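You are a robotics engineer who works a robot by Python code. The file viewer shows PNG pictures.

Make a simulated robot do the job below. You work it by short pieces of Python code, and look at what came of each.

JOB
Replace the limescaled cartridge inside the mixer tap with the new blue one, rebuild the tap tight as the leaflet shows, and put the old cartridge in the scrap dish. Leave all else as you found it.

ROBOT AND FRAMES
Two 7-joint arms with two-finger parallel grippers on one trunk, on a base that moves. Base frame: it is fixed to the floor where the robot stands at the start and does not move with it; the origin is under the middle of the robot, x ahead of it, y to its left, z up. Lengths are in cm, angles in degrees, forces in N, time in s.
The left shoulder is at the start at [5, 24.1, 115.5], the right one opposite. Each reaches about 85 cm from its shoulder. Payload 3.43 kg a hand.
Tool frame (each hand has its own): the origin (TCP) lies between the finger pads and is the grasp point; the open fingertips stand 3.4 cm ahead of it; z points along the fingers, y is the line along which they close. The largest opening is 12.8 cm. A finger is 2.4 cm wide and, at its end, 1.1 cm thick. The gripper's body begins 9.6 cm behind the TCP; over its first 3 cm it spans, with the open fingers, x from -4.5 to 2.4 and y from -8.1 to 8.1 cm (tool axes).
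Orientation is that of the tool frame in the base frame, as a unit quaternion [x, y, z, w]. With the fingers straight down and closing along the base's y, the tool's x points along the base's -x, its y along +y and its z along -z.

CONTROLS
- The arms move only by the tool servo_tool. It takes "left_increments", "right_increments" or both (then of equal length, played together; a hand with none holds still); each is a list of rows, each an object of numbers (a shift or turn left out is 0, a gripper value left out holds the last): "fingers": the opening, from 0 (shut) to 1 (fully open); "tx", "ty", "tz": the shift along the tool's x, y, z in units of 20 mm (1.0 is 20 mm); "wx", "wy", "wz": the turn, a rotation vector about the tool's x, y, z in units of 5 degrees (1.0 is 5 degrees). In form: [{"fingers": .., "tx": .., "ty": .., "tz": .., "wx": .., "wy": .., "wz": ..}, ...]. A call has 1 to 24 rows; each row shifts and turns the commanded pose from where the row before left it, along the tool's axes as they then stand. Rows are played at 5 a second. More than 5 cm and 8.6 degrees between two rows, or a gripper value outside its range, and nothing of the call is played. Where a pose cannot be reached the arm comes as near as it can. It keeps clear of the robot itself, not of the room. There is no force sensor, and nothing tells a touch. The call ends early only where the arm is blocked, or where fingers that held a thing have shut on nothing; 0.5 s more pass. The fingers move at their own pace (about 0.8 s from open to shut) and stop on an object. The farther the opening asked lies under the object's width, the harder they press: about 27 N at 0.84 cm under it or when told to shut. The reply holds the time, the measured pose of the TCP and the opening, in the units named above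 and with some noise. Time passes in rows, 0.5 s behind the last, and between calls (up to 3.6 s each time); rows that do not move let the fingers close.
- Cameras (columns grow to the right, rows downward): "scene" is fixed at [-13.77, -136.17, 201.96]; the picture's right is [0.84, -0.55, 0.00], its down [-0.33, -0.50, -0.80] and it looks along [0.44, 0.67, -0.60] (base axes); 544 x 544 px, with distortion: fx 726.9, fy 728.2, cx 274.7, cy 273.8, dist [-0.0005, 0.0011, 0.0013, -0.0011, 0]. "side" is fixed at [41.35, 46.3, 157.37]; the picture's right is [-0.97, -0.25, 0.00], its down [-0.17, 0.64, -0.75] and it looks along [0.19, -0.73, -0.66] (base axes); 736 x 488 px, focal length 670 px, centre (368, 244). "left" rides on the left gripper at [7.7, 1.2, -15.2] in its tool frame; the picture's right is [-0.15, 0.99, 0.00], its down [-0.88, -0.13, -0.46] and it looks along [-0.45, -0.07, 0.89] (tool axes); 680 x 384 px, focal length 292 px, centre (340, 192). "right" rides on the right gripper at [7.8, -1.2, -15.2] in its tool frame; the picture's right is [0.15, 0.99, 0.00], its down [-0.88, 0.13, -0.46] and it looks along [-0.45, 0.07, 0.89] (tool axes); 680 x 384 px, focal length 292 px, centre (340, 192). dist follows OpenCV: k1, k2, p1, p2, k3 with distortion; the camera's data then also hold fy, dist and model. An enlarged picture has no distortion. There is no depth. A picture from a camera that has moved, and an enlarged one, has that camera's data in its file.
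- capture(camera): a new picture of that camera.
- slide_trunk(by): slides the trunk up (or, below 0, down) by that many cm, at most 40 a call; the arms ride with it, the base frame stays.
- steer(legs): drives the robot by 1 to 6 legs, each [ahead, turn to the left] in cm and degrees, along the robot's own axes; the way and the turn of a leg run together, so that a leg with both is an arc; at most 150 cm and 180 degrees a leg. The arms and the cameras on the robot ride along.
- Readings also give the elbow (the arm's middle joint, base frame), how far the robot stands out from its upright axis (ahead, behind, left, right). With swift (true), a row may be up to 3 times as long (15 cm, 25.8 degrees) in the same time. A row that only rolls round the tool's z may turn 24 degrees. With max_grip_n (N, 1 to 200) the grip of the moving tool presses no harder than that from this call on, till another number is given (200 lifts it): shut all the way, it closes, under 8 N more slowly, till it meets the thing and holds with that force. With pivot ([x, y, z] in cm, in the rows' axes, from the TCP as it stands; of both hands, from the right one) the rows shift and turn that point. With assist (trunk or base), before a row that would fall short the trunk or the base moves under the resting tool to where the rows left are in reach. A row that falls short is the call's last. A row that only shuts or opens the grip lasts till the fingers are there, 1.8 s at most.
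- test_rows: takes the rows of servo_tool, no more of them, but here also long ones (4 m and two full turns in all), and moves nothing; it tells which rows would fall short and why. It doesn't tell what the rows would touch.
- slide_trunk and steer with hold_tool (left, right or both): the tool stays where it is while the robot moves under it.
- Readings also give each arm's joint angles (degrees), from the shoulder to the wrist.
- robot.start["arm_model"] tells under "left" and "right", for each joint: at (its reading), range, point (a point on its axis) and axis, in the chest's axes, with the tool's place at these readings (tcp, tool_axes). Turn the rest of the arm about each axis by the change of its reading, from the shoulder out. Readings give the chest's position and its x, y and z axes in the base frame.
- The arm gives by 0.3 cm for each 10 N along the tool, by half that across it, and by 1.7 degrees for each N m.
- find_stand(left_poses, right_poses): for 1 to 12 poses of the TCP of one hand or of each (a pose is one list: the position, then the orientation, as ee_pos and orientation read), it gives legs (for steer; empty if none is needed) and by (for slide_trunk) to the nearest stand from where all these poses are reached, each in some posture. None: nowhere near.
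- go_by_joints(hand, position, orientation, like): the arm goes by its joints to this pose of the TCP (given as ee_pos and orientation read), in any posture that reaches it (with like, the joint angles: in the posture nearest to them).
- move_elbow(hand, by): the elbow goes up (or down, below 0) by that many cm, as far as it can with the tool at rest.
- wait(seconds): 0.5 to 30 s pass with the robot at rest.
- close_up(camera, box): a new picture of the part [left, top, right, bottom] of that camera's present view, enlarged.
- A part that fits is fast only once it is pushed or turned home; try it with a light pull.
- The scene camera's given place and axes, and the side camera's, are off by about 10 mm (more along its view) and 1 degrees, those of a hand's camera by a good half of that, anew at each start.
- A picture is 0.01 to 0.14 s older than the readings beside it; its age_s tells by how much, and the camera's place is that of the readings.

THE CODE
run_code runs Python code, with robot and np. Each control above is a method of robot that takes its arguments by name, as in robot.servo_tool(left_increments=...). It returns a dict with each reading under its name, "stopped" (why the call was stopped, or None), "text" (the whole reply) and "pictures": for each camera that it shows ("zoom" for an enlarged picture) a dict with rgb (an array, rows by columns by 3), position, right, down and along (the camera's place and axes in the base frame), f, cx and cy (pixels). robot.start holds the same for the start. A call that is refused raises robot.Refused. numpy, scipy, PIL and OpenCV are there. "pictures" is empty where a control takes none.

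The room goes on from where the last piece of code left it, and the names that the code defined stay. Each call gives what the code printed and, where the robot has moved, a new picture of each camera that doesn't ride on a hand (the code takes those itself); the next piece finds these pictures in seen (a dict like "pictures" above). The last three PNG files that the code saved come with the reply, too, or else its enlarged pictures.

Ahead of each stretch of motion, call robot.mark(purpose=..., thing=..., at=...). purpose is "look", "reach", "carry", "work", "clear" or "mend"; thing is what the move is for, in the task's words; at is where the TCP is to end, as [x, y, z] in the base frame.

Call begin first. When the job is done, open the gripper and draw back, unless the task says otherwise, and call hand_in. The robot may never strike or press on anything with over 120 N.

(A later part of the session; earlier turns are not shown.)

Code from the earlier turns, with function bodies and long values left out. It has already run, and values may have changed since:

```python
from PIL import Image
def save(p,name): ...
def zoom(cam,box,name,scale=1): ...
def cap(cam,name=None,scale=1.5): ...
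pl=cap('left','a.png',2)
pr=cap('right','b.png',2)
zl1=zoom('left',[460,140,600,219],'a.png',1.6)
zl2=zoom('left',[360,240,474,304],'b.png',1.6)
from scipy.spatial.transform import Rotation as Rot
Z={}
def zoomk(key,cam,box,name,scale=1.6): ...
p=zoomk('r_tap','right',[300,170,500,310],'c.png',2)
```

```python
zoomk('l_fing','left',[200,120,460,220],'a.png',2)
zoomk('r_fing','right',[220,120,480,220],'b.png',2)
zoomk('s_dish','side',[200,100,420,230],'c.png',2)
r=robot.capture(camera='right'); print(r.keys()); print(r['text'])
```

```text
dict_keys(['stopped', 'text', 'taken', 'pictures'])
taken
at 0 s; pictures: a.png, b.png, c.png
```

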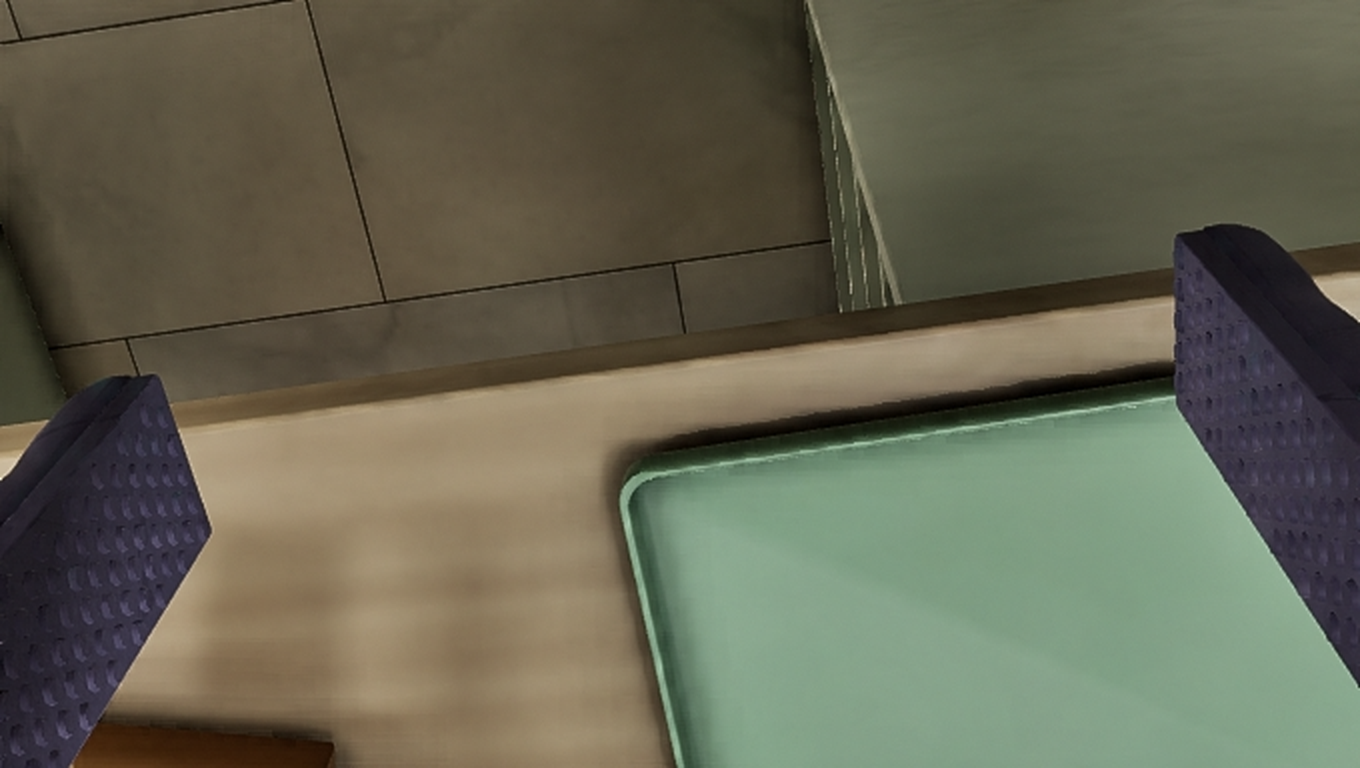

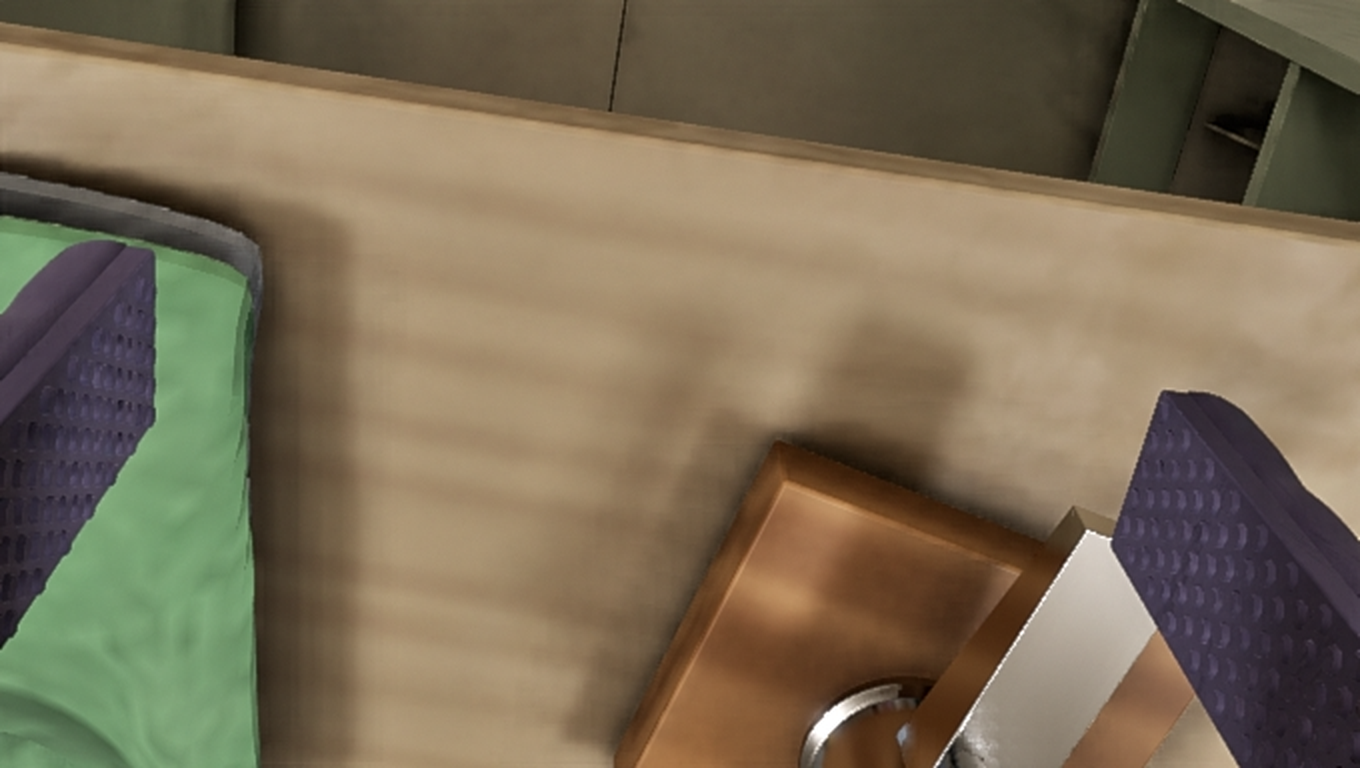

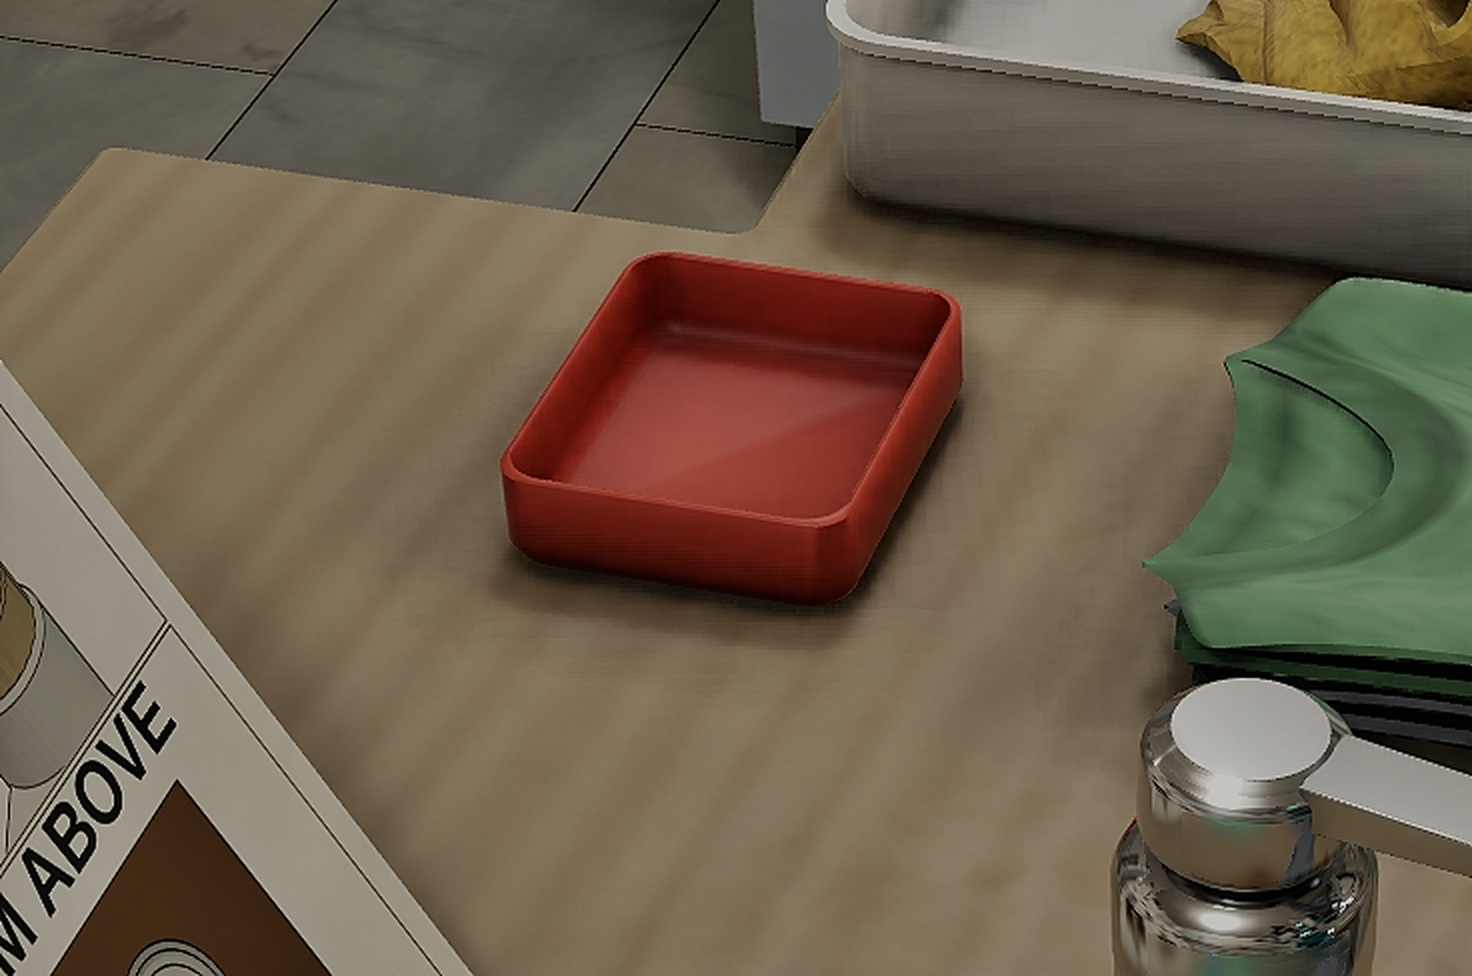

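```python
from scipy.optimize import least_squares
S=robot.start
def pose_of(r,h): return np.array(r[h+'_ee_pos'],float), Rot.from_quat(r[h+'_orientation']).as_matrix()
CAMS=['scene','side','left','right']
CORR={c:np.zeros(6) for c in CAMS}
def camRT(p,corr=None):
    c=(corr or CORR)[p['cam']]
    R=np.stack([p['right'],p['down'],p['along']],1)
    U,_,Vt=np.linalg.svd(R); R=U@Vt
    return R@Rot.from_rotvec(np.radians(c[:3])).as_matrix(), np.array(p['position'])+R@c[3:]
def proj(key,X,corr=None):
    p=Z[key] if isinstance(key,str) else key
    R,t=camRT(p,corr); q=(np.asarray(X,float)-t)@R
    return np.stack([p['f']*q[...,0]/q[...,2]+p['cx'],p['f']*q[...,1]/q[...,2]+p['cy']],-1)*p['scale']
def ray(key,uv,corr=None):
    p=Z[key]; R,t=camRT(p,corr); u=np.array(uv,float)/p['scale']
    d=R@np.array([(u[0]-p['cx'])/p['f'],(u[1]-p['cy'])/p['f'],1]); return t,d/np.linalg.norm(d)
def onz(key,uv,z):
    t,d=ray(key,uv); return t+d*(z-t[2])/d[2]
def tri(*obs):
    A=np.zeros((3,3));b=np.zeros(3)
    for k,uv in obs:
        t,d=ray(k,uv); M=np.eye(3)-np.outer(d,d); A+=M;b+=M@t
    X=np.linalg.solve(A,b)
    return X,[np.round(np.linalg.norm(np.cross(X-ray(k,uv)[0],ray(k,uv)[1])),2) for k,uv in obs]
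P0=dict(x=56,y=-20,yaw=165,zt=85,ua=7,ub=7,vb=7,hb=3,sl=12,sw=1.5,sz=95,szb=93.5,ll=9,lw=1,lz=103,lzb=102.4,top=103,sr=2.3,srz=95,fw=1.2,fz=3.4,fy=0.0)
def T(P,u,v,z):
    a=np.radians(P['yaw']); return np.array([P['x']+u*np.cos(a)-v*np.sin(a),P['y']+u*np.sin(a)+v*np.cos(a),z])
blk=lambda su,sv,top:(lambda P:T(P,P['ua'] if su>0 else -P['ub'],sv*P['vb'],P['zt']+top*P['hb']))
spt=lambda sv,top:(lambda P:T(P,P['sl'],sv*P['sw'],P['sz'] if top else P['szb']))
lvt=lambda sv,top:(lambda P:T(P,P['ll'],sv*P['lw'],P['lz'] if top else P['lzb']))
spr=lambda sv:(lambda P:T(P,P['sr'],sv*P['sw'],P['srz']))
ltop=lambda P:T(P,0,0,P['top'])
def fing(r,h,sx,sy,out=0):
    t,R=pose_of(r,h); w=r[h+'_width']
    return lambda P:t+R@np.array([sx*P['fw'],sy*(w/2+P['fy']+out),P['fz']])
OBS=[]
def add(k,f,uv,s=2.5): OBS.append((k,f,np.array(uv,float),s))
for k,l in {
's_tap':[(blk(1,-1,1),(810,866)),(blk(1,-1,0),(806,944)),(blk(-1,-1,1),(335,670)),(blk(-1,-1,0),(340,752)),(spt(-1,1),(1095,593)),(spt(1,1),(1149,510)),(spt(-1,0),(1092,634)),(lvt(-1,1),(1012,270)),(lvt(1,1),(1049,219)),(lvt(-1,0),(1010,290)),(ltop,(688,124)),(spr(-1),(735,463))],
'c_tap':[(blk(1,1,1),(368,968)),(blk(1,1,0),(370,1068)),(blk(-1,1,1),(968,826)),(blk(-1,1,0),(966,928)),(spt(-1,1),(38,522)),(spt(1,1),(80,614)),(spt(1,0),(82,665)),(ltop,(589,137)),(spr(1),(521,527))],
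'r_tap':[(blk(1,1,1),(516,101)),(blk(1,1,0),(508,59)),(blk(-1,1,1),(337,447)),(blk(-1,1,0),(337,388)),(spt(1,1),(835,154)),(spt(1,0),(821,128)),(lvt(1,1),(893,466)),(lvt(-1,1),(973,494)),(lvt(1,0),(885,449)),(spr(1),(652,434))],
'l_tap':[(blk(1,-1,1),(751,446)),(blk(1,-1,0),(765,401)),(blk(-1,-1,1),(754,685)),(blk(-1,-1,0),(769,633)),(spr(-1),(549,641))],
'l_fing':[(fing(S,'left',1,-1),(158,376)),(fing(S,'left',-1,-1),(212,531)),(fing(S,'left',1,1),(1175,235)),(fing(S,'left',-1,1),(1176,405))],
'r_fing':[(fing(S,'right',1,-1),(153,250)),(fing(S,'right',-1,-1),(155,421)),(fing(S,'right',1,1),(1163,391)),(fing(S,'right',-1,1),(1112,545))],
'c_fing':[(fing(S,'left',1,1),(184,371)),(fing(S,'left',-1,1),(231,357)),(fing(S,'right',1,1),(713,745)),(fing(S,'right',-1,1),(763,727))],
's_fing':[(fing(S,'left',-1,-1),(840,881))]}.items():
    for f,uv in l: add(k,f,uv,3 if 'fing' in k else 2.5)
add('s_fing',fing(S,'right',0,1,1.0),(603,290),6)
PRI={'fw':(1.2,0.1),'fz':(3.4,0.1),'fy':(0,0.1)}
def solve(verbose=True):
    global P0
    keys=list(P0)
    def unpack(x): return dict(zip(keys,x[24:])),{c:x[6*i:6*i+6] for i,c in enumerate(CAMS)}
    def res(x):
        P,C=unpack(x); r=[]
        for k,f,uv,s in OBS: r+=list((proj(k,f(P),C)-uv)/s)
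        for c in CAMS:
            m=1 if c in('scene','side') else .6
            r+=list(C[c]/(m*np.array([.7,.7,.7,.7,.7,1.2])))
        for k,(m,s) in PRI.items(): r.append((P[k]-m)/s)
        return np.array(r)
    x0=np.concatenate([CORR[c] for c in CAMS]+[[P0[k] for k in keys]])
    s=least_squares(res,x0,loss='soft_l1',f_scale=2)
    P,C=unpack(s.x); sd=np.sqrt(np.diag(np.linalg.pinv(s.jac.T@s.jac)))
    P0=P; CORR.update(C)
    if verbose:
        for i,c in enumerate(CAMS): print(c,np.round(C[c],2),np.round(sd[6*i:6*i+6],2))
        print({k:(round(float(P[k]),2),round(float(sd[24+i]),2)) for i,k in enumerate(keys)})
        e={}
        for k,f,uv,_ in OBS: e.setdefault(k,[]).append(round(float(np.linalg.norm(proj(k,f(P))-uv)),1))
        print(e)
np.set_printoptions(precision=2,suppress=True)
solve()
```

```text
scene [-0.94  0.92  0.36  0.2   0.04  1.23] [0.2  0.2  0.15 0.53 0.54 0.62]
side [-0.11 -0.39  0.1   0.13 -0.4   0.1 ] [0.27 0.26 0.22 0.38 0.39 0.32]
left [-0.34  0.35 -0.15  0.72 -0.16  0.37] [0.18 0.27 0.16 0.1  0.08 0.19]
right [-0.04 -0.03  0.03 -0.08 -0.42  0.27] [0.21 0.25 0.13 0.1  0.09 0.18]
{'x': (57.39, 0.12), 'y': (-22.72, 0.1), 'yaw': (165.56, 0.2), 'zt': (86.39, 0.23), 'ua': (7.31, 0.07), 'ub': (5.46, 0.09), 'vb': (7.41, 0.09), 'hb': (2.78, 0.05), 'sl': (11.33, 0.06), 'sw': (1.54, 0.03), 'sz': (94.8, 0.17), 'szb': (93.48, 0.18), 'll': (8.43, 0.07), 'lw': (0.95, 0.03), 'lz': (102.66, 0.15), 'lzb': (102.1, 0.15), 'top': (102.8, 0.16), 'sr': (2.13, 0.06), 'srz': (94.58, 0.18), 'fw': (1.16, 0.02), 'fz': (3.38, 0.1), 'fy': (0.07, 0.05)}
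{'s_tap': [0.4, 1.4, 0.7, 1.9, 1.0, 0.8, 1.2, 0.7, 1.3, 1.1, 0.5, 2.5], 'c_tap': [1.8, 1.8, 0.6, 0.4, 0.9, 0.7, 0.9, 0.4, 1.8], 'r_tap': [0.5, 1.1, 1.2, 2.7, 1.0, 0.4, 0.6, 0.8, 1.0, 0.8], 'l_tap': [1.9, 0.9, 0.6, 1.3, 1.5], 'l_fing': [1.1, 0.2, 0.4, 0.3], 'r_fing': [1.9, 1.7, 0.4, 0.5], 'c_fing': [0.9, 1.4, 1.0, 1.7], 's_fing': [0.8, 2.6]}
at 0 s; pictures: none, as the robot has not moved
```

```python
from PIL import ImageDraw
def overlay(key,curves,name,crop=None,up=1):
    p=Z[key]; im=Image.fromarray(np.asarray(p['rgb']).astype('uint8')); s=p['scale']*up
    im=im.resize((int(round(im.width*s)),int(round(im.height*s))),Image.LANCZOS); d=ImageDraw.Draw(im)
    cols=['red','lime','cyan','yellow','magenta','orange','white','blue']
    for i,c in enumerate(curves):
        uv=proj(key,np.array(c))*up
        if len(uv)==1: d.ellipse([uv[0,0]-2,uv[0,1]-2,uv[0,0]+2,uv[0,1]+2],fill=cols[i%8])
        else: d.line([tuple(a) for a in uv],fill=cols[i%8],width=1)
    if crop: im=im.crop([int(c*up) for c in crop])
    im.save(name)
def circ(x,y,z,r): 
    a=np.linspace(0,2*np.pi,73); return np.stack([x+r*np.cos(a),y+r*np.sin(a),z+0*a],1)
X,Y=P0['x'],P0['y']
cs=[circ(X,Y,102.8,1.5),circ(X,Y,102.2,2.05),circ(X,Y,100.0,2.05),circ(X,Y,98.9,2.55),circ(X,Y,89.6,2.55)]
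overlay('s_tap',cs,'a.png',[450,40,950,680],1.5); overlay('c_tap',cs,'b.png',[380,50,820,780],1.4)
for k,p in (('l_rest',zl1),('l_cart',zl2)):
    Z[k]=dict(p,cam='left',scale=1.6)
zoomk('s_cart','side',[195,405,318,488],None,1.6)
Z['l0']=dict(pl,cam='left',scale=2); Z['r0']=dict(pr,cam='right',scale=2)
Z['s0']=dict(S['pictures']['side'],cam='side',scale=1); Z['c0']=dict(S['pictures']['scene'],cam='scene',scale=1)
print('rib top outer corners',tri(('l_cart',(521,336)),('s_cart',(741,691))),tri(('l_cart',(559,333)),('s_cart',(719,743))))
print('dish',[onz('s_dish',uv,89.3) for uv in [(495,475),(845,530),(968,293),(640,248)]])
print('tray',[onz('l0',uv,87.8) for uv in [(638,374),(1142,300)]],[onz('r0',uv,87.8) for uv in [(1080,345),(955,606),(1330,640)]])
print('rest',[onz('l_rest',uv,86.8) for uv in [(372,309),(412,303)]])
for z in (88.5,89,89.5): print([onz('l_rest',uv,z) for uv in [(418,347),(459,341),(451,411),(411,416)]])
print('leaflet',tri(('c0',(277,125)),('s0',(-60,310))),tri(('c0',(379,190)),('s0',(159,92))),tri(('c0',(325,297)),('s0',(279,248))),tri(('c0',(234,222)),('s0',(156,487))))
```

```text
rib top outer corners (array([61.54, 12.14, 89.77]), [np.float64(0.06), np.float64(0.06)]) (array([61.53, 12.83, 89.8 ]), [np.float64(0.06), np.float64(0.06)])
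dish [array([ 83.45, -45.26,  89.3 ]), array([ 73.65, -45.19,  89.3 ]), array([ 73.78, -56.97,  89.3 ]), array([ 83.51, -56.91,  89.3 ])]
tray [array([42.67, -1.93, 87.8 ]), array([42.01, 36.24, 87.8 ])] [array([42.78, -3.08, 87.8 ]), array([70.42, -2.54, 87.8 ]), array([69.55, 36.47, 87.8 ])]
rest [array([46.23, 28.09, 86.8 ]), array([46.21, 28.89, 86.8 ])]
[array([46.28, 28.13, 88.5 ]), array([46.26, 28.93, 88.5 ]), array([47.86, 28.99, 88.5 ]), array([47.86, 28.2 , 88.5 ])]
[array([45.99, 27.84, 89.  ]), array([45.97, 28.62, 89.  ]), array([47.55, 28.68, 89.  ]), array([47.55, 27.9 , 89.  ])]
[array([45.7 , 27.54, 89.5 ]), array([45.68, 28.31, 89.5 ]), array([47.24, 28.37, 89.5 ]), array([47.24, 27.6 , 89.5 ])]
leaflet (array([ 90.38,  15.51, 112.43]), [np.float64(0.05), np.float64(0.05)]) (array([ 90.78, -26.57, 112.44]), [np.float64(0.14), np.float64(0.14)]) (array([ 75.97, -26.89,  86.73]), [np.float64(0.17), np.float64(0.17)]) (array([75.11, 14.81, 86.51]), [np.float64(0.09), np.float64(0.09)])
at 0 s; pictures: a.png, b.png
```

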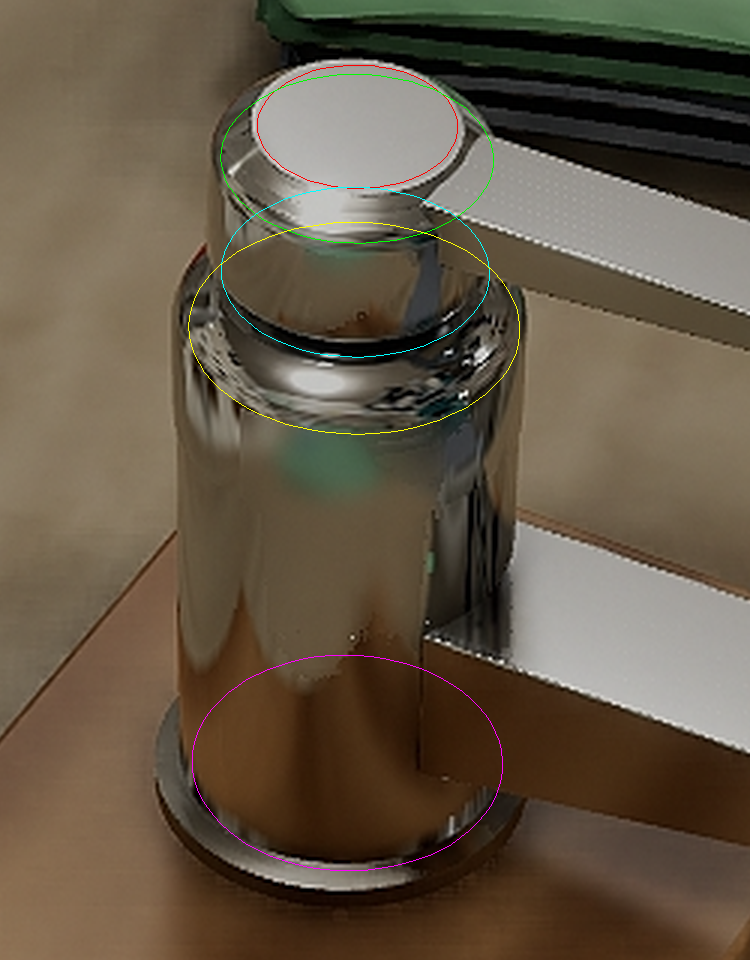

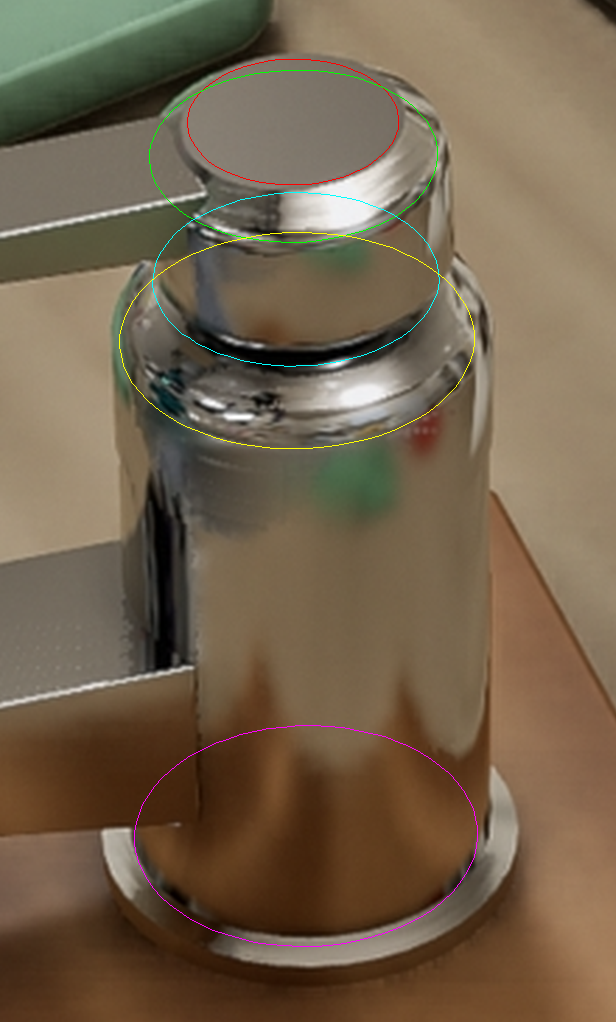

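```python
print('left cab floor',onz('l0',(705,176),0),onz('l0',(850,151),0),onz('r0',(880,180),0))
print('right cab floor',onz('l0',(378,222),0),onz('r0',(530,122),0))
print('wheels',onz('l0',(535,55),10),onz('l0',(740,20),10),onz('r0',(1080,38),10))
print('table edge',onz('l0',(1166,265),86.4),onz('l0',(100,405),86.4),onz('r0',(10,150),86.4))
AM=S['arm_model']
def fk(h,q,full=False):
    m=AM[h]; R=np.eye(3); t=np.zeros(3); pts=[]
    for i in range(7):
        p=np.array(m['point'][i]); a=np.array(m['axis'][i]); a=a/np.linalg.norm(a)
        pts.append(R@p+t)
        Ri=Rot.from_rotvec(a*np.radians(q[i]-m['at'][i])).as_matrix()
        t=t+R@(p-Ri@p); R=R@Ri
    tcp=R@np.array(m['tcp'])+t; Rt=R@np.array(m['tool_axes']).T
    return (tcp,Rt,pts) if full else (tcp,Rt)
for h in('left','right'):
    for e in (2,15,30,60,144):
        q=list(AM[h]['at']); q[3]=e; _,_,pts=fk(h,q,True); print(h,e,np.linalg.norm(pts[5]-pts[1]))
zoom('scene',[0,270,274,544],'a.png',1.6)
zoomk('c_dish','scene',[350,300,450,400],'b.png',1.6)
zoomk('s_tray','side',[230,360,480,488],'c.png',1.6)
```

```text
left cab floor [41.26  7.33  0.  ] [40.66 37.62  0.  ] [41.47  8.73  0.  ]
right cab floor [ 40.57 -64.23   0.  ] [ 40.93 -64.1    0.  ]
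wheels [ 15.23 -20.32  10.  ] [15.11 16.25 10.  ] [12.66 32.74 10.  ]
table edge [40.06 38.51 86.4 ] [ 39.72 -47.11  86.4 ] [ 40.23 -78.94  86.4 ]
left 2 61.060393236020694
left 15 60.99989889349051
left 30 59.95642948678949
left 60 54.82820866533529
left 144 22.671327429173424
right 2 61.055900711014765
right 15 60.99635036054908
right 30 59.95401988816878
right 60 54.82815880395084
right 144 22.677061294952182
at 0 s; pictures: a.png, b.png, c.png
```

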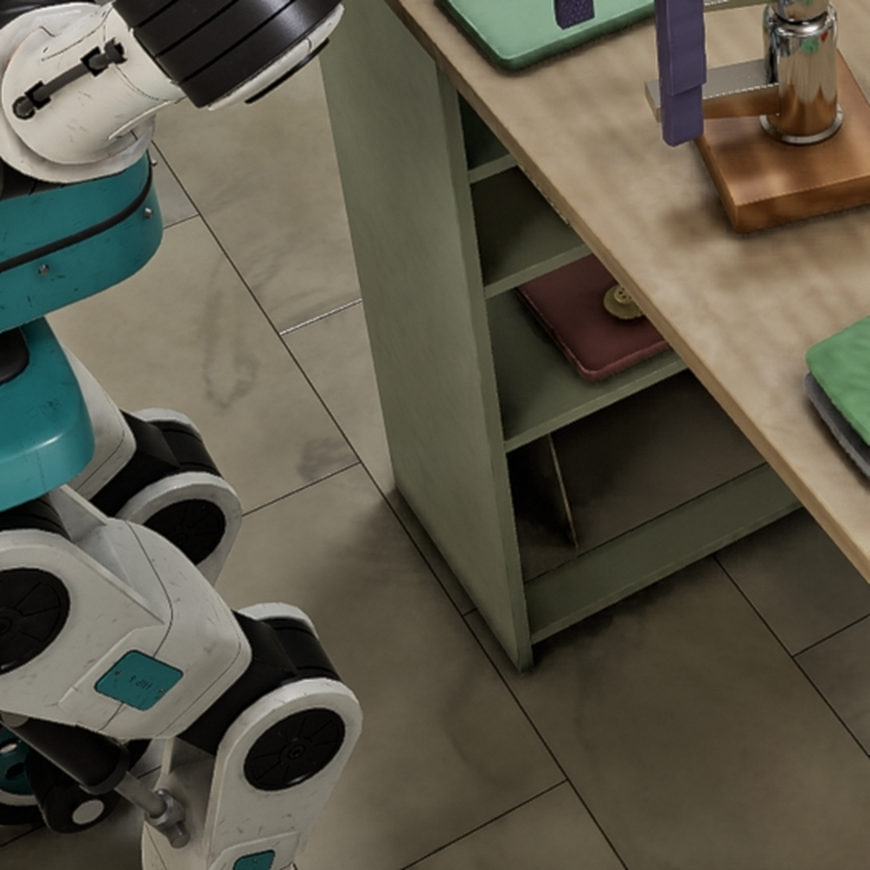

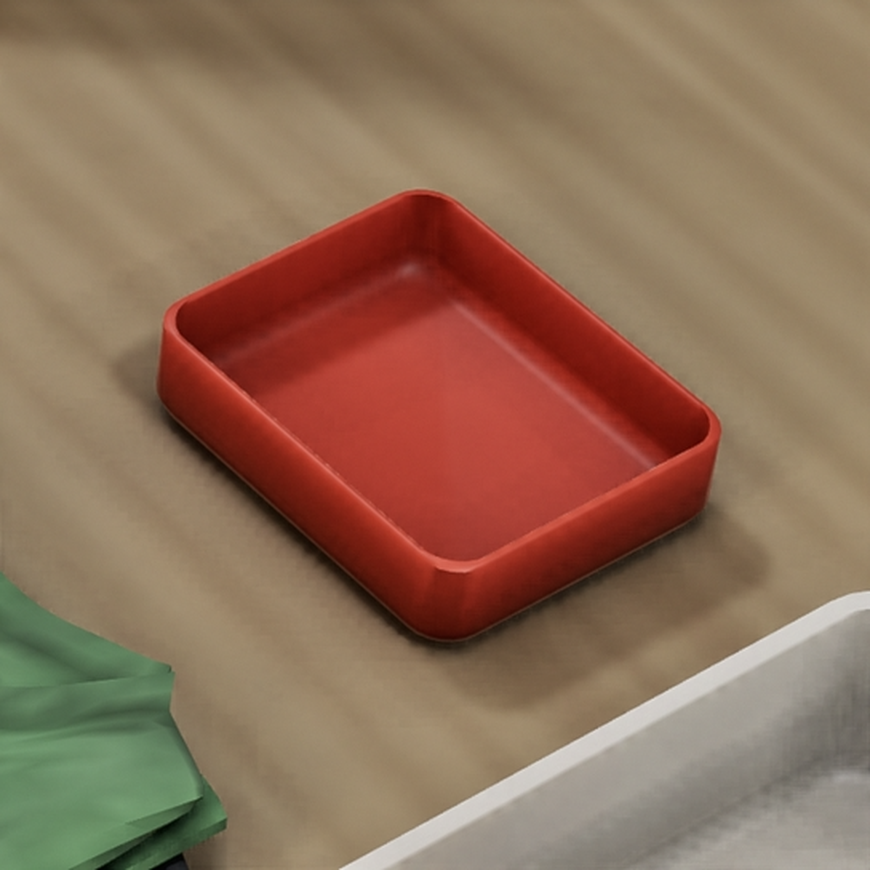

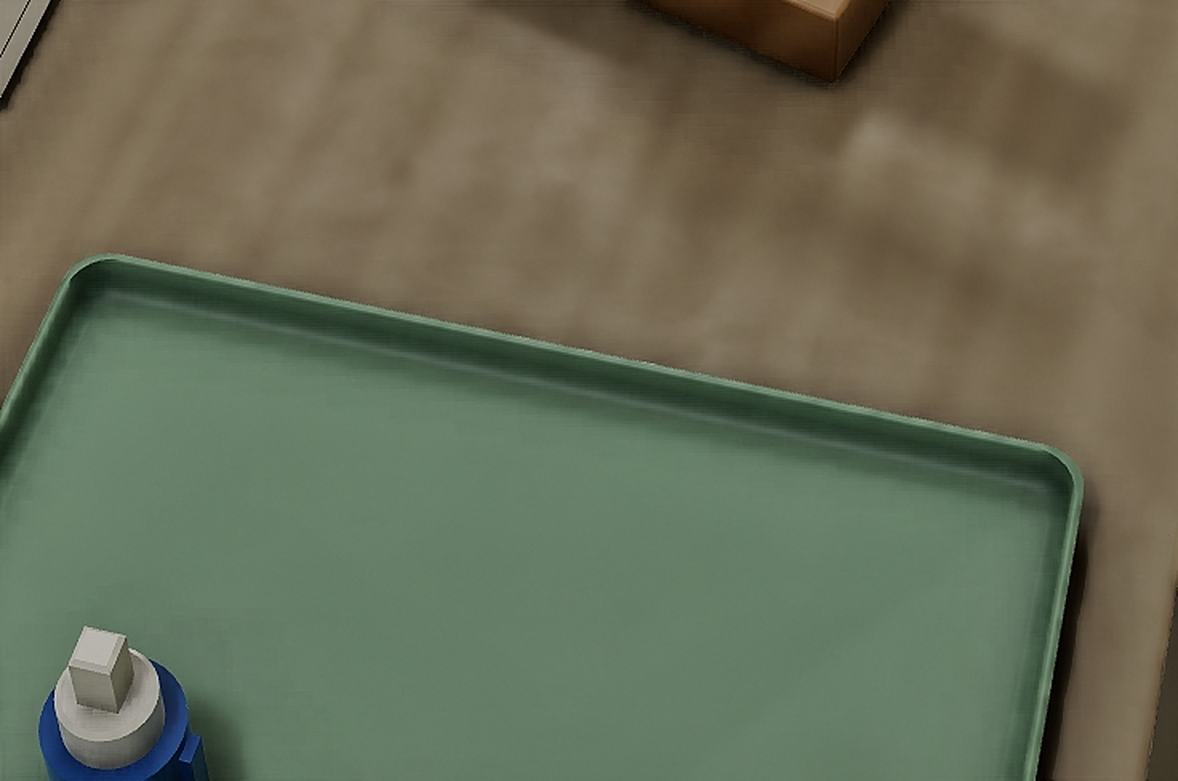

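```python
print('left knee',tri(('l0',(740,22)),('r0',(1080,38))), 'right knee',tri(('l0',(535,55)),('c0',(106,485))))
def Rz(a): return Rot.from_euler('z',a,degrees=True).as_matrix()
def ori(azx,tilt=0):
    # fingers down, tool x at azimuth azx; tilt>0 leans the fingers toward tool +x
    R=Rz(azx)@np.diag([1.,-1,-1])
    return R@Rot.from_euler('y',tilt,degrees=True).as_matrix()
def ik(h,p,R,base,q0,j2=None,zc=115.43):
    Rb=Rz(base[2]); pc=Rb.T@(np.array(p)-[base[0],base[1],zc]); Rc=Rb.T@R
    lo,hi=np.array(AM[h]['range']).T
    def res(q):
        t,Rt=fk(h,q); r=list(t-pc)+list(20*Rot.from_matrix(Rt@Rc.T).as_rotvec())+list(0.0005*(q-q0))
        if j2 is not None: r.append(0.02*(q[1]-j2))
        return r
    s=least_squares(res,np.clip(q0,lo+1,hi-1),bounds=(lo,hi))
    t,Rt,pts=fk(h,s.x,True)
    return s.x,np.linalg.norm(s.fun[:6]),Rb@pts[3]+[base[0],base[1],zc]
def holdpose(pitch,delta=0,zc=91.6,ahead=2.4):
    R=ori(P0['yaw']-180-delta,90-pitch); return np.array([X,Y,zc])-R[:,2]*ahead,R
for base in [(8,0,0),(12,0,0),(12,0,6),(15,0,0)]:
    print('base',base)
    p,R=holdpose(17,0)
    for j2 in(-15,0,15):
        q,e,el=ik('left',p,R,base,np.array([60,0,-60,90,0,0,0.]),j2); print('  L',q.round(0),round(e,2),el)
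        q,e,el=ik('left',p,R,base,np.array([60,0,-60,90,-140,80,90.]),j2); print('  L2',q.round(0),round(e,2),el)
    for nm,p,R in [('tap',(X,Y,103),ori(165.6)),('rest',(47,21.5,90),ori(90)),('cart',(63.3,12.5,94),ori(180)),('dish',(78,-50.5,94),ori(150,-25))]:
        q,e,el=ik('right',p,R,base,np.array(S['right_joint angles'])); print('  R',nm,q.round(0),round(e,2),el)
```

```text
left knee (array([17.64, 12.7 , 44.72]), [np.float64(0.09), np.float64(0.09)]) right knee (array([ 17.  , -13.86,  41.28]), [np.float64(0.21), np.float64(0.21)])
base (8, 0, 0)
  L [ 53. -17. -92.  83. -19. -86. -96.] 0.0 [36.32 13.37 97.93]
  L2 [  86.  -23. -116.   85. -164.   86.  115.] 0.56 [ 40.69  10.35 112.41]
  L [ 52. -16. -90.  83. -20. -85. -98.] 0.02 [35.84 13.41 97.3 ]
  L2 [  86.  -23. -116.   85. -164.   86.  115.] 0.56 [ 40.69  10.35 112.41]
  L [ 51. -16. -90.  83. -20. -85. -98.] 0.04 [35.82 13.43 97.26]
  L2 [  86.  -23. -116.   85. -164.   86.  115.] 0.56 [ 40.69  10.35 112.41]
  R tap [ -47.  147.   46.   90.  -54.   76. -127.] 0.0 [ 33.43 -39.8  132.79]
  R rest [-66. 147.  65. 125. -84.  33.  -1.] 24.02 [ 37.99 -39.48 125.63]
  R cart [ -66.  147.   65.  108.  -77.   39. -110.] 20.04 [ 37.99 -39.48 125.63]
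  R dish [ -66.  147.   22.   49.  -49.   42. -150.] 2.34 [ 37.87 -40.37 124.47]
base (12, 0, 0)
  L [  47.  -17.  -91.   88.  -25.  -90. -100.] 0.0 [38.04 12.94 95.49]
  L2 [  85.  -23. -115.   91. -164.   92.  115.] 1.26 [ 44.63  10.33 112.04]
  L [  45.  -17.  -90.   88.  -26.  -90. -101.] 0.02 [37.63 12.97 95.05]
  L2 [  85.  -23. -115.   91. -164.   92.  115.] 1.26 [ 44.63  10.33 112.04]
  L [  45.  -17.  -90.   88.  -26.  -90. -101.] 0.04 [37.61 13.   95.01]
  L2 [  85.  -23. -115.   91. -164.   92.  115.] 1.26 [ 44.63  10.33 112.04]
  R tap [ -37.  147.   37.  101.  -49.   70. -126.] 0.0 [ 34.48 -39.98 135.62]
  R rest [-66. 147.  66. 128. -85.  33.   2.] 23.66 [ 41.99 -39.47 125.66]
  R cart [ -66.  147.   66.  111.  -78.   41. -107.] 18.79 [ 41.99 -39.47 125.66]
  R dish [ -65.  144.   26.   52.  -55.   47. -148.] 0.0 [ 40.97 -41.66 124.5 ]
base (12, 0, 6)
  L [  42.  -22.  -90.   84.  -28.  -85. -104.] 0.01 [34.62 13.19 94.69]
  L2 [  85.  -23. -112.   92. -164.   84.  110.] 3.05 [ 43.36  13.64 112.06]
  L [  42.  -22.  -90.   84.  -28.  -84. -104.] 0.03 [34.49 13.2  94.55]
  L2 [  85.  -23. -112.   92. -164.   84.  110.] 3.05 [ 43.36  13.64 112.06]
  L [  42.  -22.  -90.   84.  -28.  -84. -104.] 0.04 [34.47 13.22 94.52]
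  L2 [  85.  -23. -112.   92. -164.   84.  110.] 3.05 [ 43.36  13.64 112.06]
  R tap [ -28.  143.   27.  107.  -48.   67. -125.] 0.0 [ 34.89 -39.81 136.89]
  R rest [-66. 147.  65. 126. -84.  35.   5.] 20.89 [ 45.95 -36.13 125.63]
  R cart [ -66.  147.   65.  108.  -76.   45. -104.] 15.39 [ 45.95 -36.13 125.64]
  R dish [ -57.  134.   20.   61.  -61.   46. -143.] 0.0 [ 41.28 -43.   125.83]
base (15, 0, 0)
  L [  41.  -18.  -91.   91.  -31.  -93. -103.] 0.0 [38.74 12.51 93.53]
  L2 [  84.  -23. -113.   96. -164.   96.  115.] 1.95 [ 47.57  10.31 111.62]
  L [  40.  -18.  -90.   91.  -32.  -92. -104.] 0.02 [38.37 12.54 93.21]
  L2 [  84.  -23. -113.   96. -164.   96.  115.] 1.95 [ 47.57  10.31 111.62]
  L [  39.  -18.  -90.   91.  -32.  -92. -104.] 0.04 [38.34 12.56 93.17]
  L2 [  84.  -23. -113.   96. -164.   96.  115.] 1.95 [ 47.57  10.31 111.62]
  R tap [ -31.  147.   33.  108.  -47.   67. -124.] 0.0 [ 35.28 -40.08 137.26]
  R rest [-66. 147.  66. 131. -85.  33.   5.] 23.52 [ 44.98 -39.46 125.68]
  R cart [ -66.  147.   67.  114.  -78.   42. -104.] 17.98 [ 44.98 -39.46 125.69]
  R dish [ -58.  140.   22.   64.  -62.   44. -141.] 0.0 [ 41.52 -43.55 126.57]
at 0 s; pictures: none, as the robot has not moved
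```

```python
def arc(d,a):
    t=np.radians(a); return (d*np.sin(t)/t, d*(1-np.cos(t))/t, a)
qL=np.array(S['left_joint angles']); qR=np.array(S['right_joint angles'])
for base in [arc(12,-25),(12.2,-5.7,-25),(12,-5,-20)]:
    print('base',np.round(base,1))
    p,R=holdpose(17,0,ahead=2.65)
    for q0 in([-11,130,27,105,-48,90,0],[10,50,40,120,0,0,0],[0,70,80,120,0,60,0],[0,110,80,120,0,60,0],[-20,30,40,120,90,-50,-90]):
        q,e,el=ik('right',p,R,base,np.array(q0,float)); print('  R hold',q.round(0),round(e,2),el)
        Rd=ori(-18,60); q,e,el=ik('right',np.array([78,-51,92])-2*Rd[:,2],Rd,base,q); print('     dish',q.round(0),round(e,2),el)
    for nm,p,R in [('tap',(X,Y,100),ori(165.6)),('taphi',(X,Y,111),ori(165.6)),('rest',(55,26.5,90.5),ori(165.6)),('cart',(63.3,12.5,94),ori(180)),('cap',(52,3,90.5),ori(165.6))]:
        q,e,el=ik('left',p,R,base,qL); print('  L',nm,q.round(0),round(e,2),el)
# cartridge dimensions
c=(63.35,12.52)
cs=[circ(*c,86.8,1.6),circ(*c,90.5,1.6),circ(*c,90.5,1.1),circ(*c,92.0,1.1),circ(*c,93.8,.65)]
overlay('s_cart',cs,'a.png',[350,400,850,780],2); overlay('l_cart',cs,'b.png',[350,180,720,480],2)
```

```text
base [ 11.6  -2.6 -25. ]
  R hold [-66. 147.  45. 135.   4. -57. -56.] 10.04 [ 22.01 -51.34 125.04]
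     dish [-66. 147.  40.  86.  28. -17. -76.] 10.19 [ 21.95 -51.43 124.9 ]
  R hold [  21.   14.  -63.  122.  -34.  -76. -124.] 0.0 [ 14.38 -36.77  87.34]
     dish [  58.   14.  -43.   59.   19.  -45. -153.] 0.0 [ 27.17 -43.56 100.41]
  R hold [ -23.  -23.  -18.  122. -164.   27.  -41.] 5.49 [  3.   -11.18  88.6 ]
     dish [  55.   12.  -35.   59. -164.   46.   22.] 0.0 [ 27.42 -42.16  99.29]
  R hold [ -66.  147.   51.  134. -164.   57.  117.] 10.26 [ 22.06 -51.25 125.19]
     dish [ -66.  147.   40.   86. -152.   17.  104.] 10.2 [ 21.95 -51.43 124.9 ]
  R hold [   5.    3.  -49.  122.  -38.  -64. -142.] 0.0 [  9.54 -28.1   84.62]
     dish [  53.    7.  -26.   60.   12.  -48. -164.] 0.0 [ 27.86 -40.2   98.14]
  L tap [ 102.    9.  -93.   74.  -78.   93. -105.] 0.0 [ 55.06   7.2  121.85]
  L taphi [ 112.    6.  -87.   63.  -73.  104. -109.] 0.0 [ 52.95   6.01 126.95]
  L rest [  95.  106.  -97.  128.  -92.   89. -147.] 0.0 [ 33.4   47.4  114.59]
  L cart [  98.   73.  -95.  112.  -87.   91. -115.] 0.0 [ 48.65  38.74 116.74]
  L cap [ 94.  59. -97. 130. -91.  86. -99.] 0.0 [ 53.08  32.96 116.36]
base [ 12.2  -5.7 -25. ]
  R hold [-66. 147.  48. 137.   6. -56. -58.] 11.63 [ 22.61 -54.43 125.1 ]
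     dish [-66. 147.  42.  89.  28. -19. -76.] 10.13 [ 22.55 -54.53 124.94]
  R hold [  19.    9.  -65.  120.  -39.  -77. -126.] 0.0 [ 15.05 -36.82  86.43]
     dish [  55.   13.  -41.   65.   14.  -50. -149.] 0.0 [ 27.45 -45.67  98.96]
  R hold [ -27.  -23.  -23.  121. -164.   21.  -44.] 6.06 [  1.77 -13.31  89.47]
     dish [  57.   15.  -46.   65. -164.   49.   34.] 0.0 [ 27.36 -46.71  99.9 ]
  R hold [ -66.  147.   52.  136. -164.   56.  117.] 11.77 [ 22.65 -54.35 125.23]
     dish [ -66.  147.   42.   89. -152.   19.  104.] 10.13 [ 22.55 -54.53 124.94]
  R hold [   4.    0.  -54.  120.  -44.  -66. -139.] 0.0 [ 10.44 -29.78  84.62]
     dish [  50.    7.  -28.   65.    8.  -51. -160.] 0.0 [ 27.93 -42.53  96.95]
  L tap [ 102.   16.  -92.   83.  -78.   93. -102.] 0.0 [ 56.56   7.27 121.81]
  L taphi [ 112.   12.  -86.   73.  -72.  104. -106.] 0.0 [ 54.73   6.2  126.83]
  L rest [  95.  111.  -97.  127.  -93.   90. -153.] 0.0 [ 31.15  44.8  114.33]
  L cart [  98.   78.  -95.  114.  -87.   92. -119.] 0.0 [ 46.99  37.73 116.39]
  L cap [  94.   66.  -97.  134.  -92.   86. -101.] 0.0 [ 51.53  32.99 116.15]
base [ 12  -5 -20]
  R hold [ -66.  147.   50.  138. -164.   64.  121.] 10.06 [ 26.64 -52.59 125.17]
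     dish [ -66.  147.   38.   86. -154.   22.  109.] 6.67 [ 26.52 -52.82 124.83]
  R hold [  16.   12.  -61.  124.  -40.  -79. -126.] 0.0 [ 15.55 -37.11  86.2 ]
     dish [  51.   20.  -37.   72.   14.  -52. -149.] 0.0 [ 27.71 -46.36  97.97]
  R hold [ -28.  -23.  -18.  124. -164.   22.  -42.] 5.97 [  1.88 -13.48  89.57]
     dish [  53.   22.  -43.   72. -164.   51.   35.] 0.0 [ 27.6  -47.5   99.02]
  R hold [ -66.  147.   50.  138. -164.   64.  121.] 10.06 [ 26.64 -52.59 125.17]
     dish [ -66.  147.   38.   86. -154.   22.  109.] 6.67 [ 26.52 -52.82 124.83]
  R hold [   2.    3.  -50.  124.  -45.  -67. -139.] 0.0 [ 10.81 -30.22  84.47]
     dish [  46.   13.  -24.   72.    9.  -54. -159.] 0.0 [ 28.25 -43.02  95.77]
  L tap [ 102.    7.  -93.   74.  -78.   92. -107.] 0.0 [ 54.     7.1  121.95]
  L taphi [ 112.    3.  -87.   63.  -72.  103. -111.] 0.0 [ 51.92   5.86 127.07]
  L rest [  95.  100.  -97.  125.  -92.   89. -150.] 0.0 [ 32.25  46.14 114.86]
  L cart [  97.   68.  -95.  109.  -87.   91. -119.] 0.0 [ 47.01  37.76 116.98]
  L cap [  94.   57.  -97.  129.  -91.   86. -103.] 0.0 [ 50.92  32.95 116.43]
at 0 s; pictures: a.png, b.png
```

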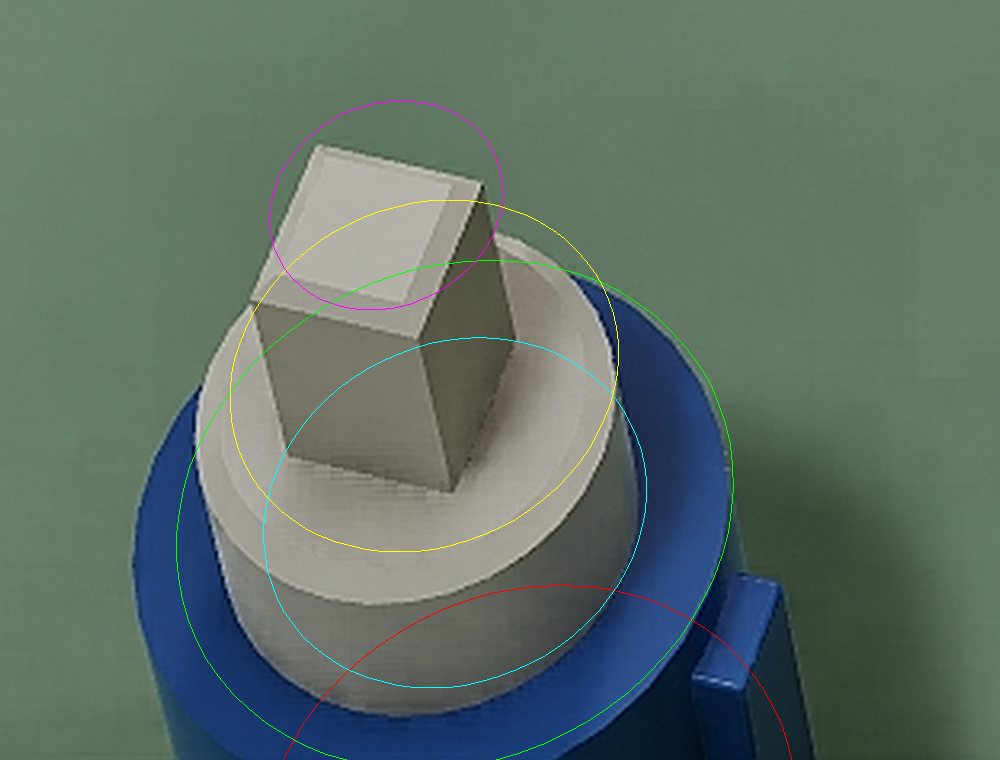

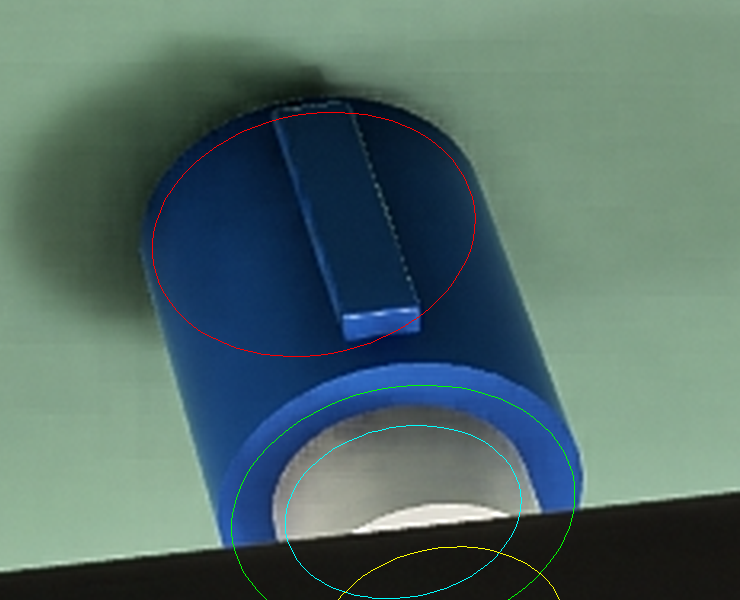

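```python
from scipy.spatial.transform import Slerp
from scipy.ndimage import gaussian_filter1d
LAST=dict(S)
CMD={h:pose_of(S,h) for h in('left','right')}
def rows_from(start,poses,fing=None):
    p,R=start; rows=[]
    for i,(p2,R2) in enumerate(poses):
        d=R.T@(np.array(p2)-p)/2; w=np.degrees(Rot.from_matrix(R.T@R2).as_rotvec())/5
        row={k:float(v) for k,v in zip(('tx','ty','tz','wx','wy','wz'),list(d)+list(w)) if abs(v)>1e-7}
        if fing is not None and fing[i] is not None: row['fingers']=float(np.clip(fing[i]/12.8,0,1))
        if not row: row={'tx':0.0}
        rows.append(row); p,R=np.array(p2,float),R2
    return rows
def path(start,wps,v=3.6,w=7.0,n=None,rnd=1.2):
    """smooth poses through waypoints; corners rounded over about rnd cm; eased at both ends"""
    pts=[start]+[(np.array(p,float),R) for p,R in wps]
    L=[max(np.linalg.norm(b[0]-a[0])/v,np.degrees(Rot.from_matrix(a[1].T@b[1]).magnitude())/w,1e-4) for a,b in zip(pts,pts[1:])]
    s=np.concatenate([[0],np.cumsum(L)]); N=1500; ss=np.linspace(0,s[-1],N)
    P=np.stack([np.interp(ss,s,[q[0][k] for q in pts]) for k in range(3)],1)
    if len(wps)>1 and rnd>0:
        sg=min(rnd/v/(s[-1]/N),N/8)
        ext=np.concatenate([2*P[0]-P[:0:-1],P,2*P[-1]-P[-2::-1]]); P=gaussian_filter1d(ext,sg,axis=0,truncate=2.5)[N-1:2*N-1]
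    sl=Slerp(s,Rot.from_matrix([q[1] for q in pts]))
    if n is None: n=int(np.ceil(s[-1]+2.2))
    k=np.arange(n); sp=np.minimum(1,np.minimum((k+.75)/3,(n-k-.4)/3.2)); u=np.cumsum(sp)/sp.sum()*s[-1]; u=np.minimum(u,s[-1])
    return [(np.array([np.interp(x,ss,P[:,k]) for k in range(3)]),sl(x).as_matrix()) for x in u]
def show(r,hs=('left','right')):
    print('t',r.get('clock'),'stopped',r['stopped'],'chest',r.get('chest position'))
    for h in hs:
        p,R=pose_of(r,h); cp,cR=CMD[h]
        print(h,p,'w',r[h+'_width'],'err',p-cp,np.degrees(Rot.from_matrix(R@cR.T).as_rotvec()),'q',r[h+'_joint angles'],'elbow',r[h+'_elbow'])
def play(left=None,right=None,fl=None,fr=None,quiet=False,**kw):
    global LAST
    n=len(left if left is not None else right)
    for i in range(0,n,24):
        a={}
        for h,ps,f in(('left',left,fl),('right',right,fr)):
            if ps is None: continue
            if f is not None and np.isscalar(f): f=[f]*n
            a[h+'_increments']=rows_from(CMD[h],ps[i:i+24],None if f is None else f[i:i+24])
        r=robot.servo_tool(**a,**kw); LAST=r
        for h,ps in(('left',left),('right',right)):
            if ps is not None: CMD[h]=(np.array(ps[i:i+24][-1][0],float),ps[i:i+24][-1][1])
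        if r['stopped']: print(r['text']); break
    if not quiet: show(r)
    return r
base=(12.2,-4.3,-22)
def tonow(p,R): return Rz(-base[2])@(np.array(p)-[base[0],base[1],0]),Rz(-base[2])@R
U=np.array([np.cos(np.radians(P0['yaw'])),np.sin(np.radians(P0['yaw'])),0]); V=np.cross([0,0,1],U); UP=np.array([0,0,1.])
ph,Rh=holdpose(17,0,ahead=2.65)
pre=ph+U*10.5+UP*6
ps=path(CMD['right'],[tonow(pre,Rh),tonow(ph,Rh)],n=24)
print(np.degrees(Rot.from_matrix(CMD['right'][1].T@tonow(pre,Rh)[1]).magnitude()),pre,pre-23.6*Rh[:,2])
t=robot.test_rows(right_increments=rows_from(CMD['right'],ps)); print(t['text'])
```

```text
173.92561858160363 [ 44.77 -19.47  98.37] [ 22.91 -13.85 105.27]
right hand would fall short: row 12, 13, 14, 15, 16, 17, 18, 19, 20, 21, 22, 23, 24 (row 12: joint 4 at its end (1 is at the shoulder); short by 1.4 cm and 7.0 degrees; another posture of the arm reaches the last pose; with assist the robot looks for a place from which the rows are in reach)
at 0 s; pictures: scene, side
```

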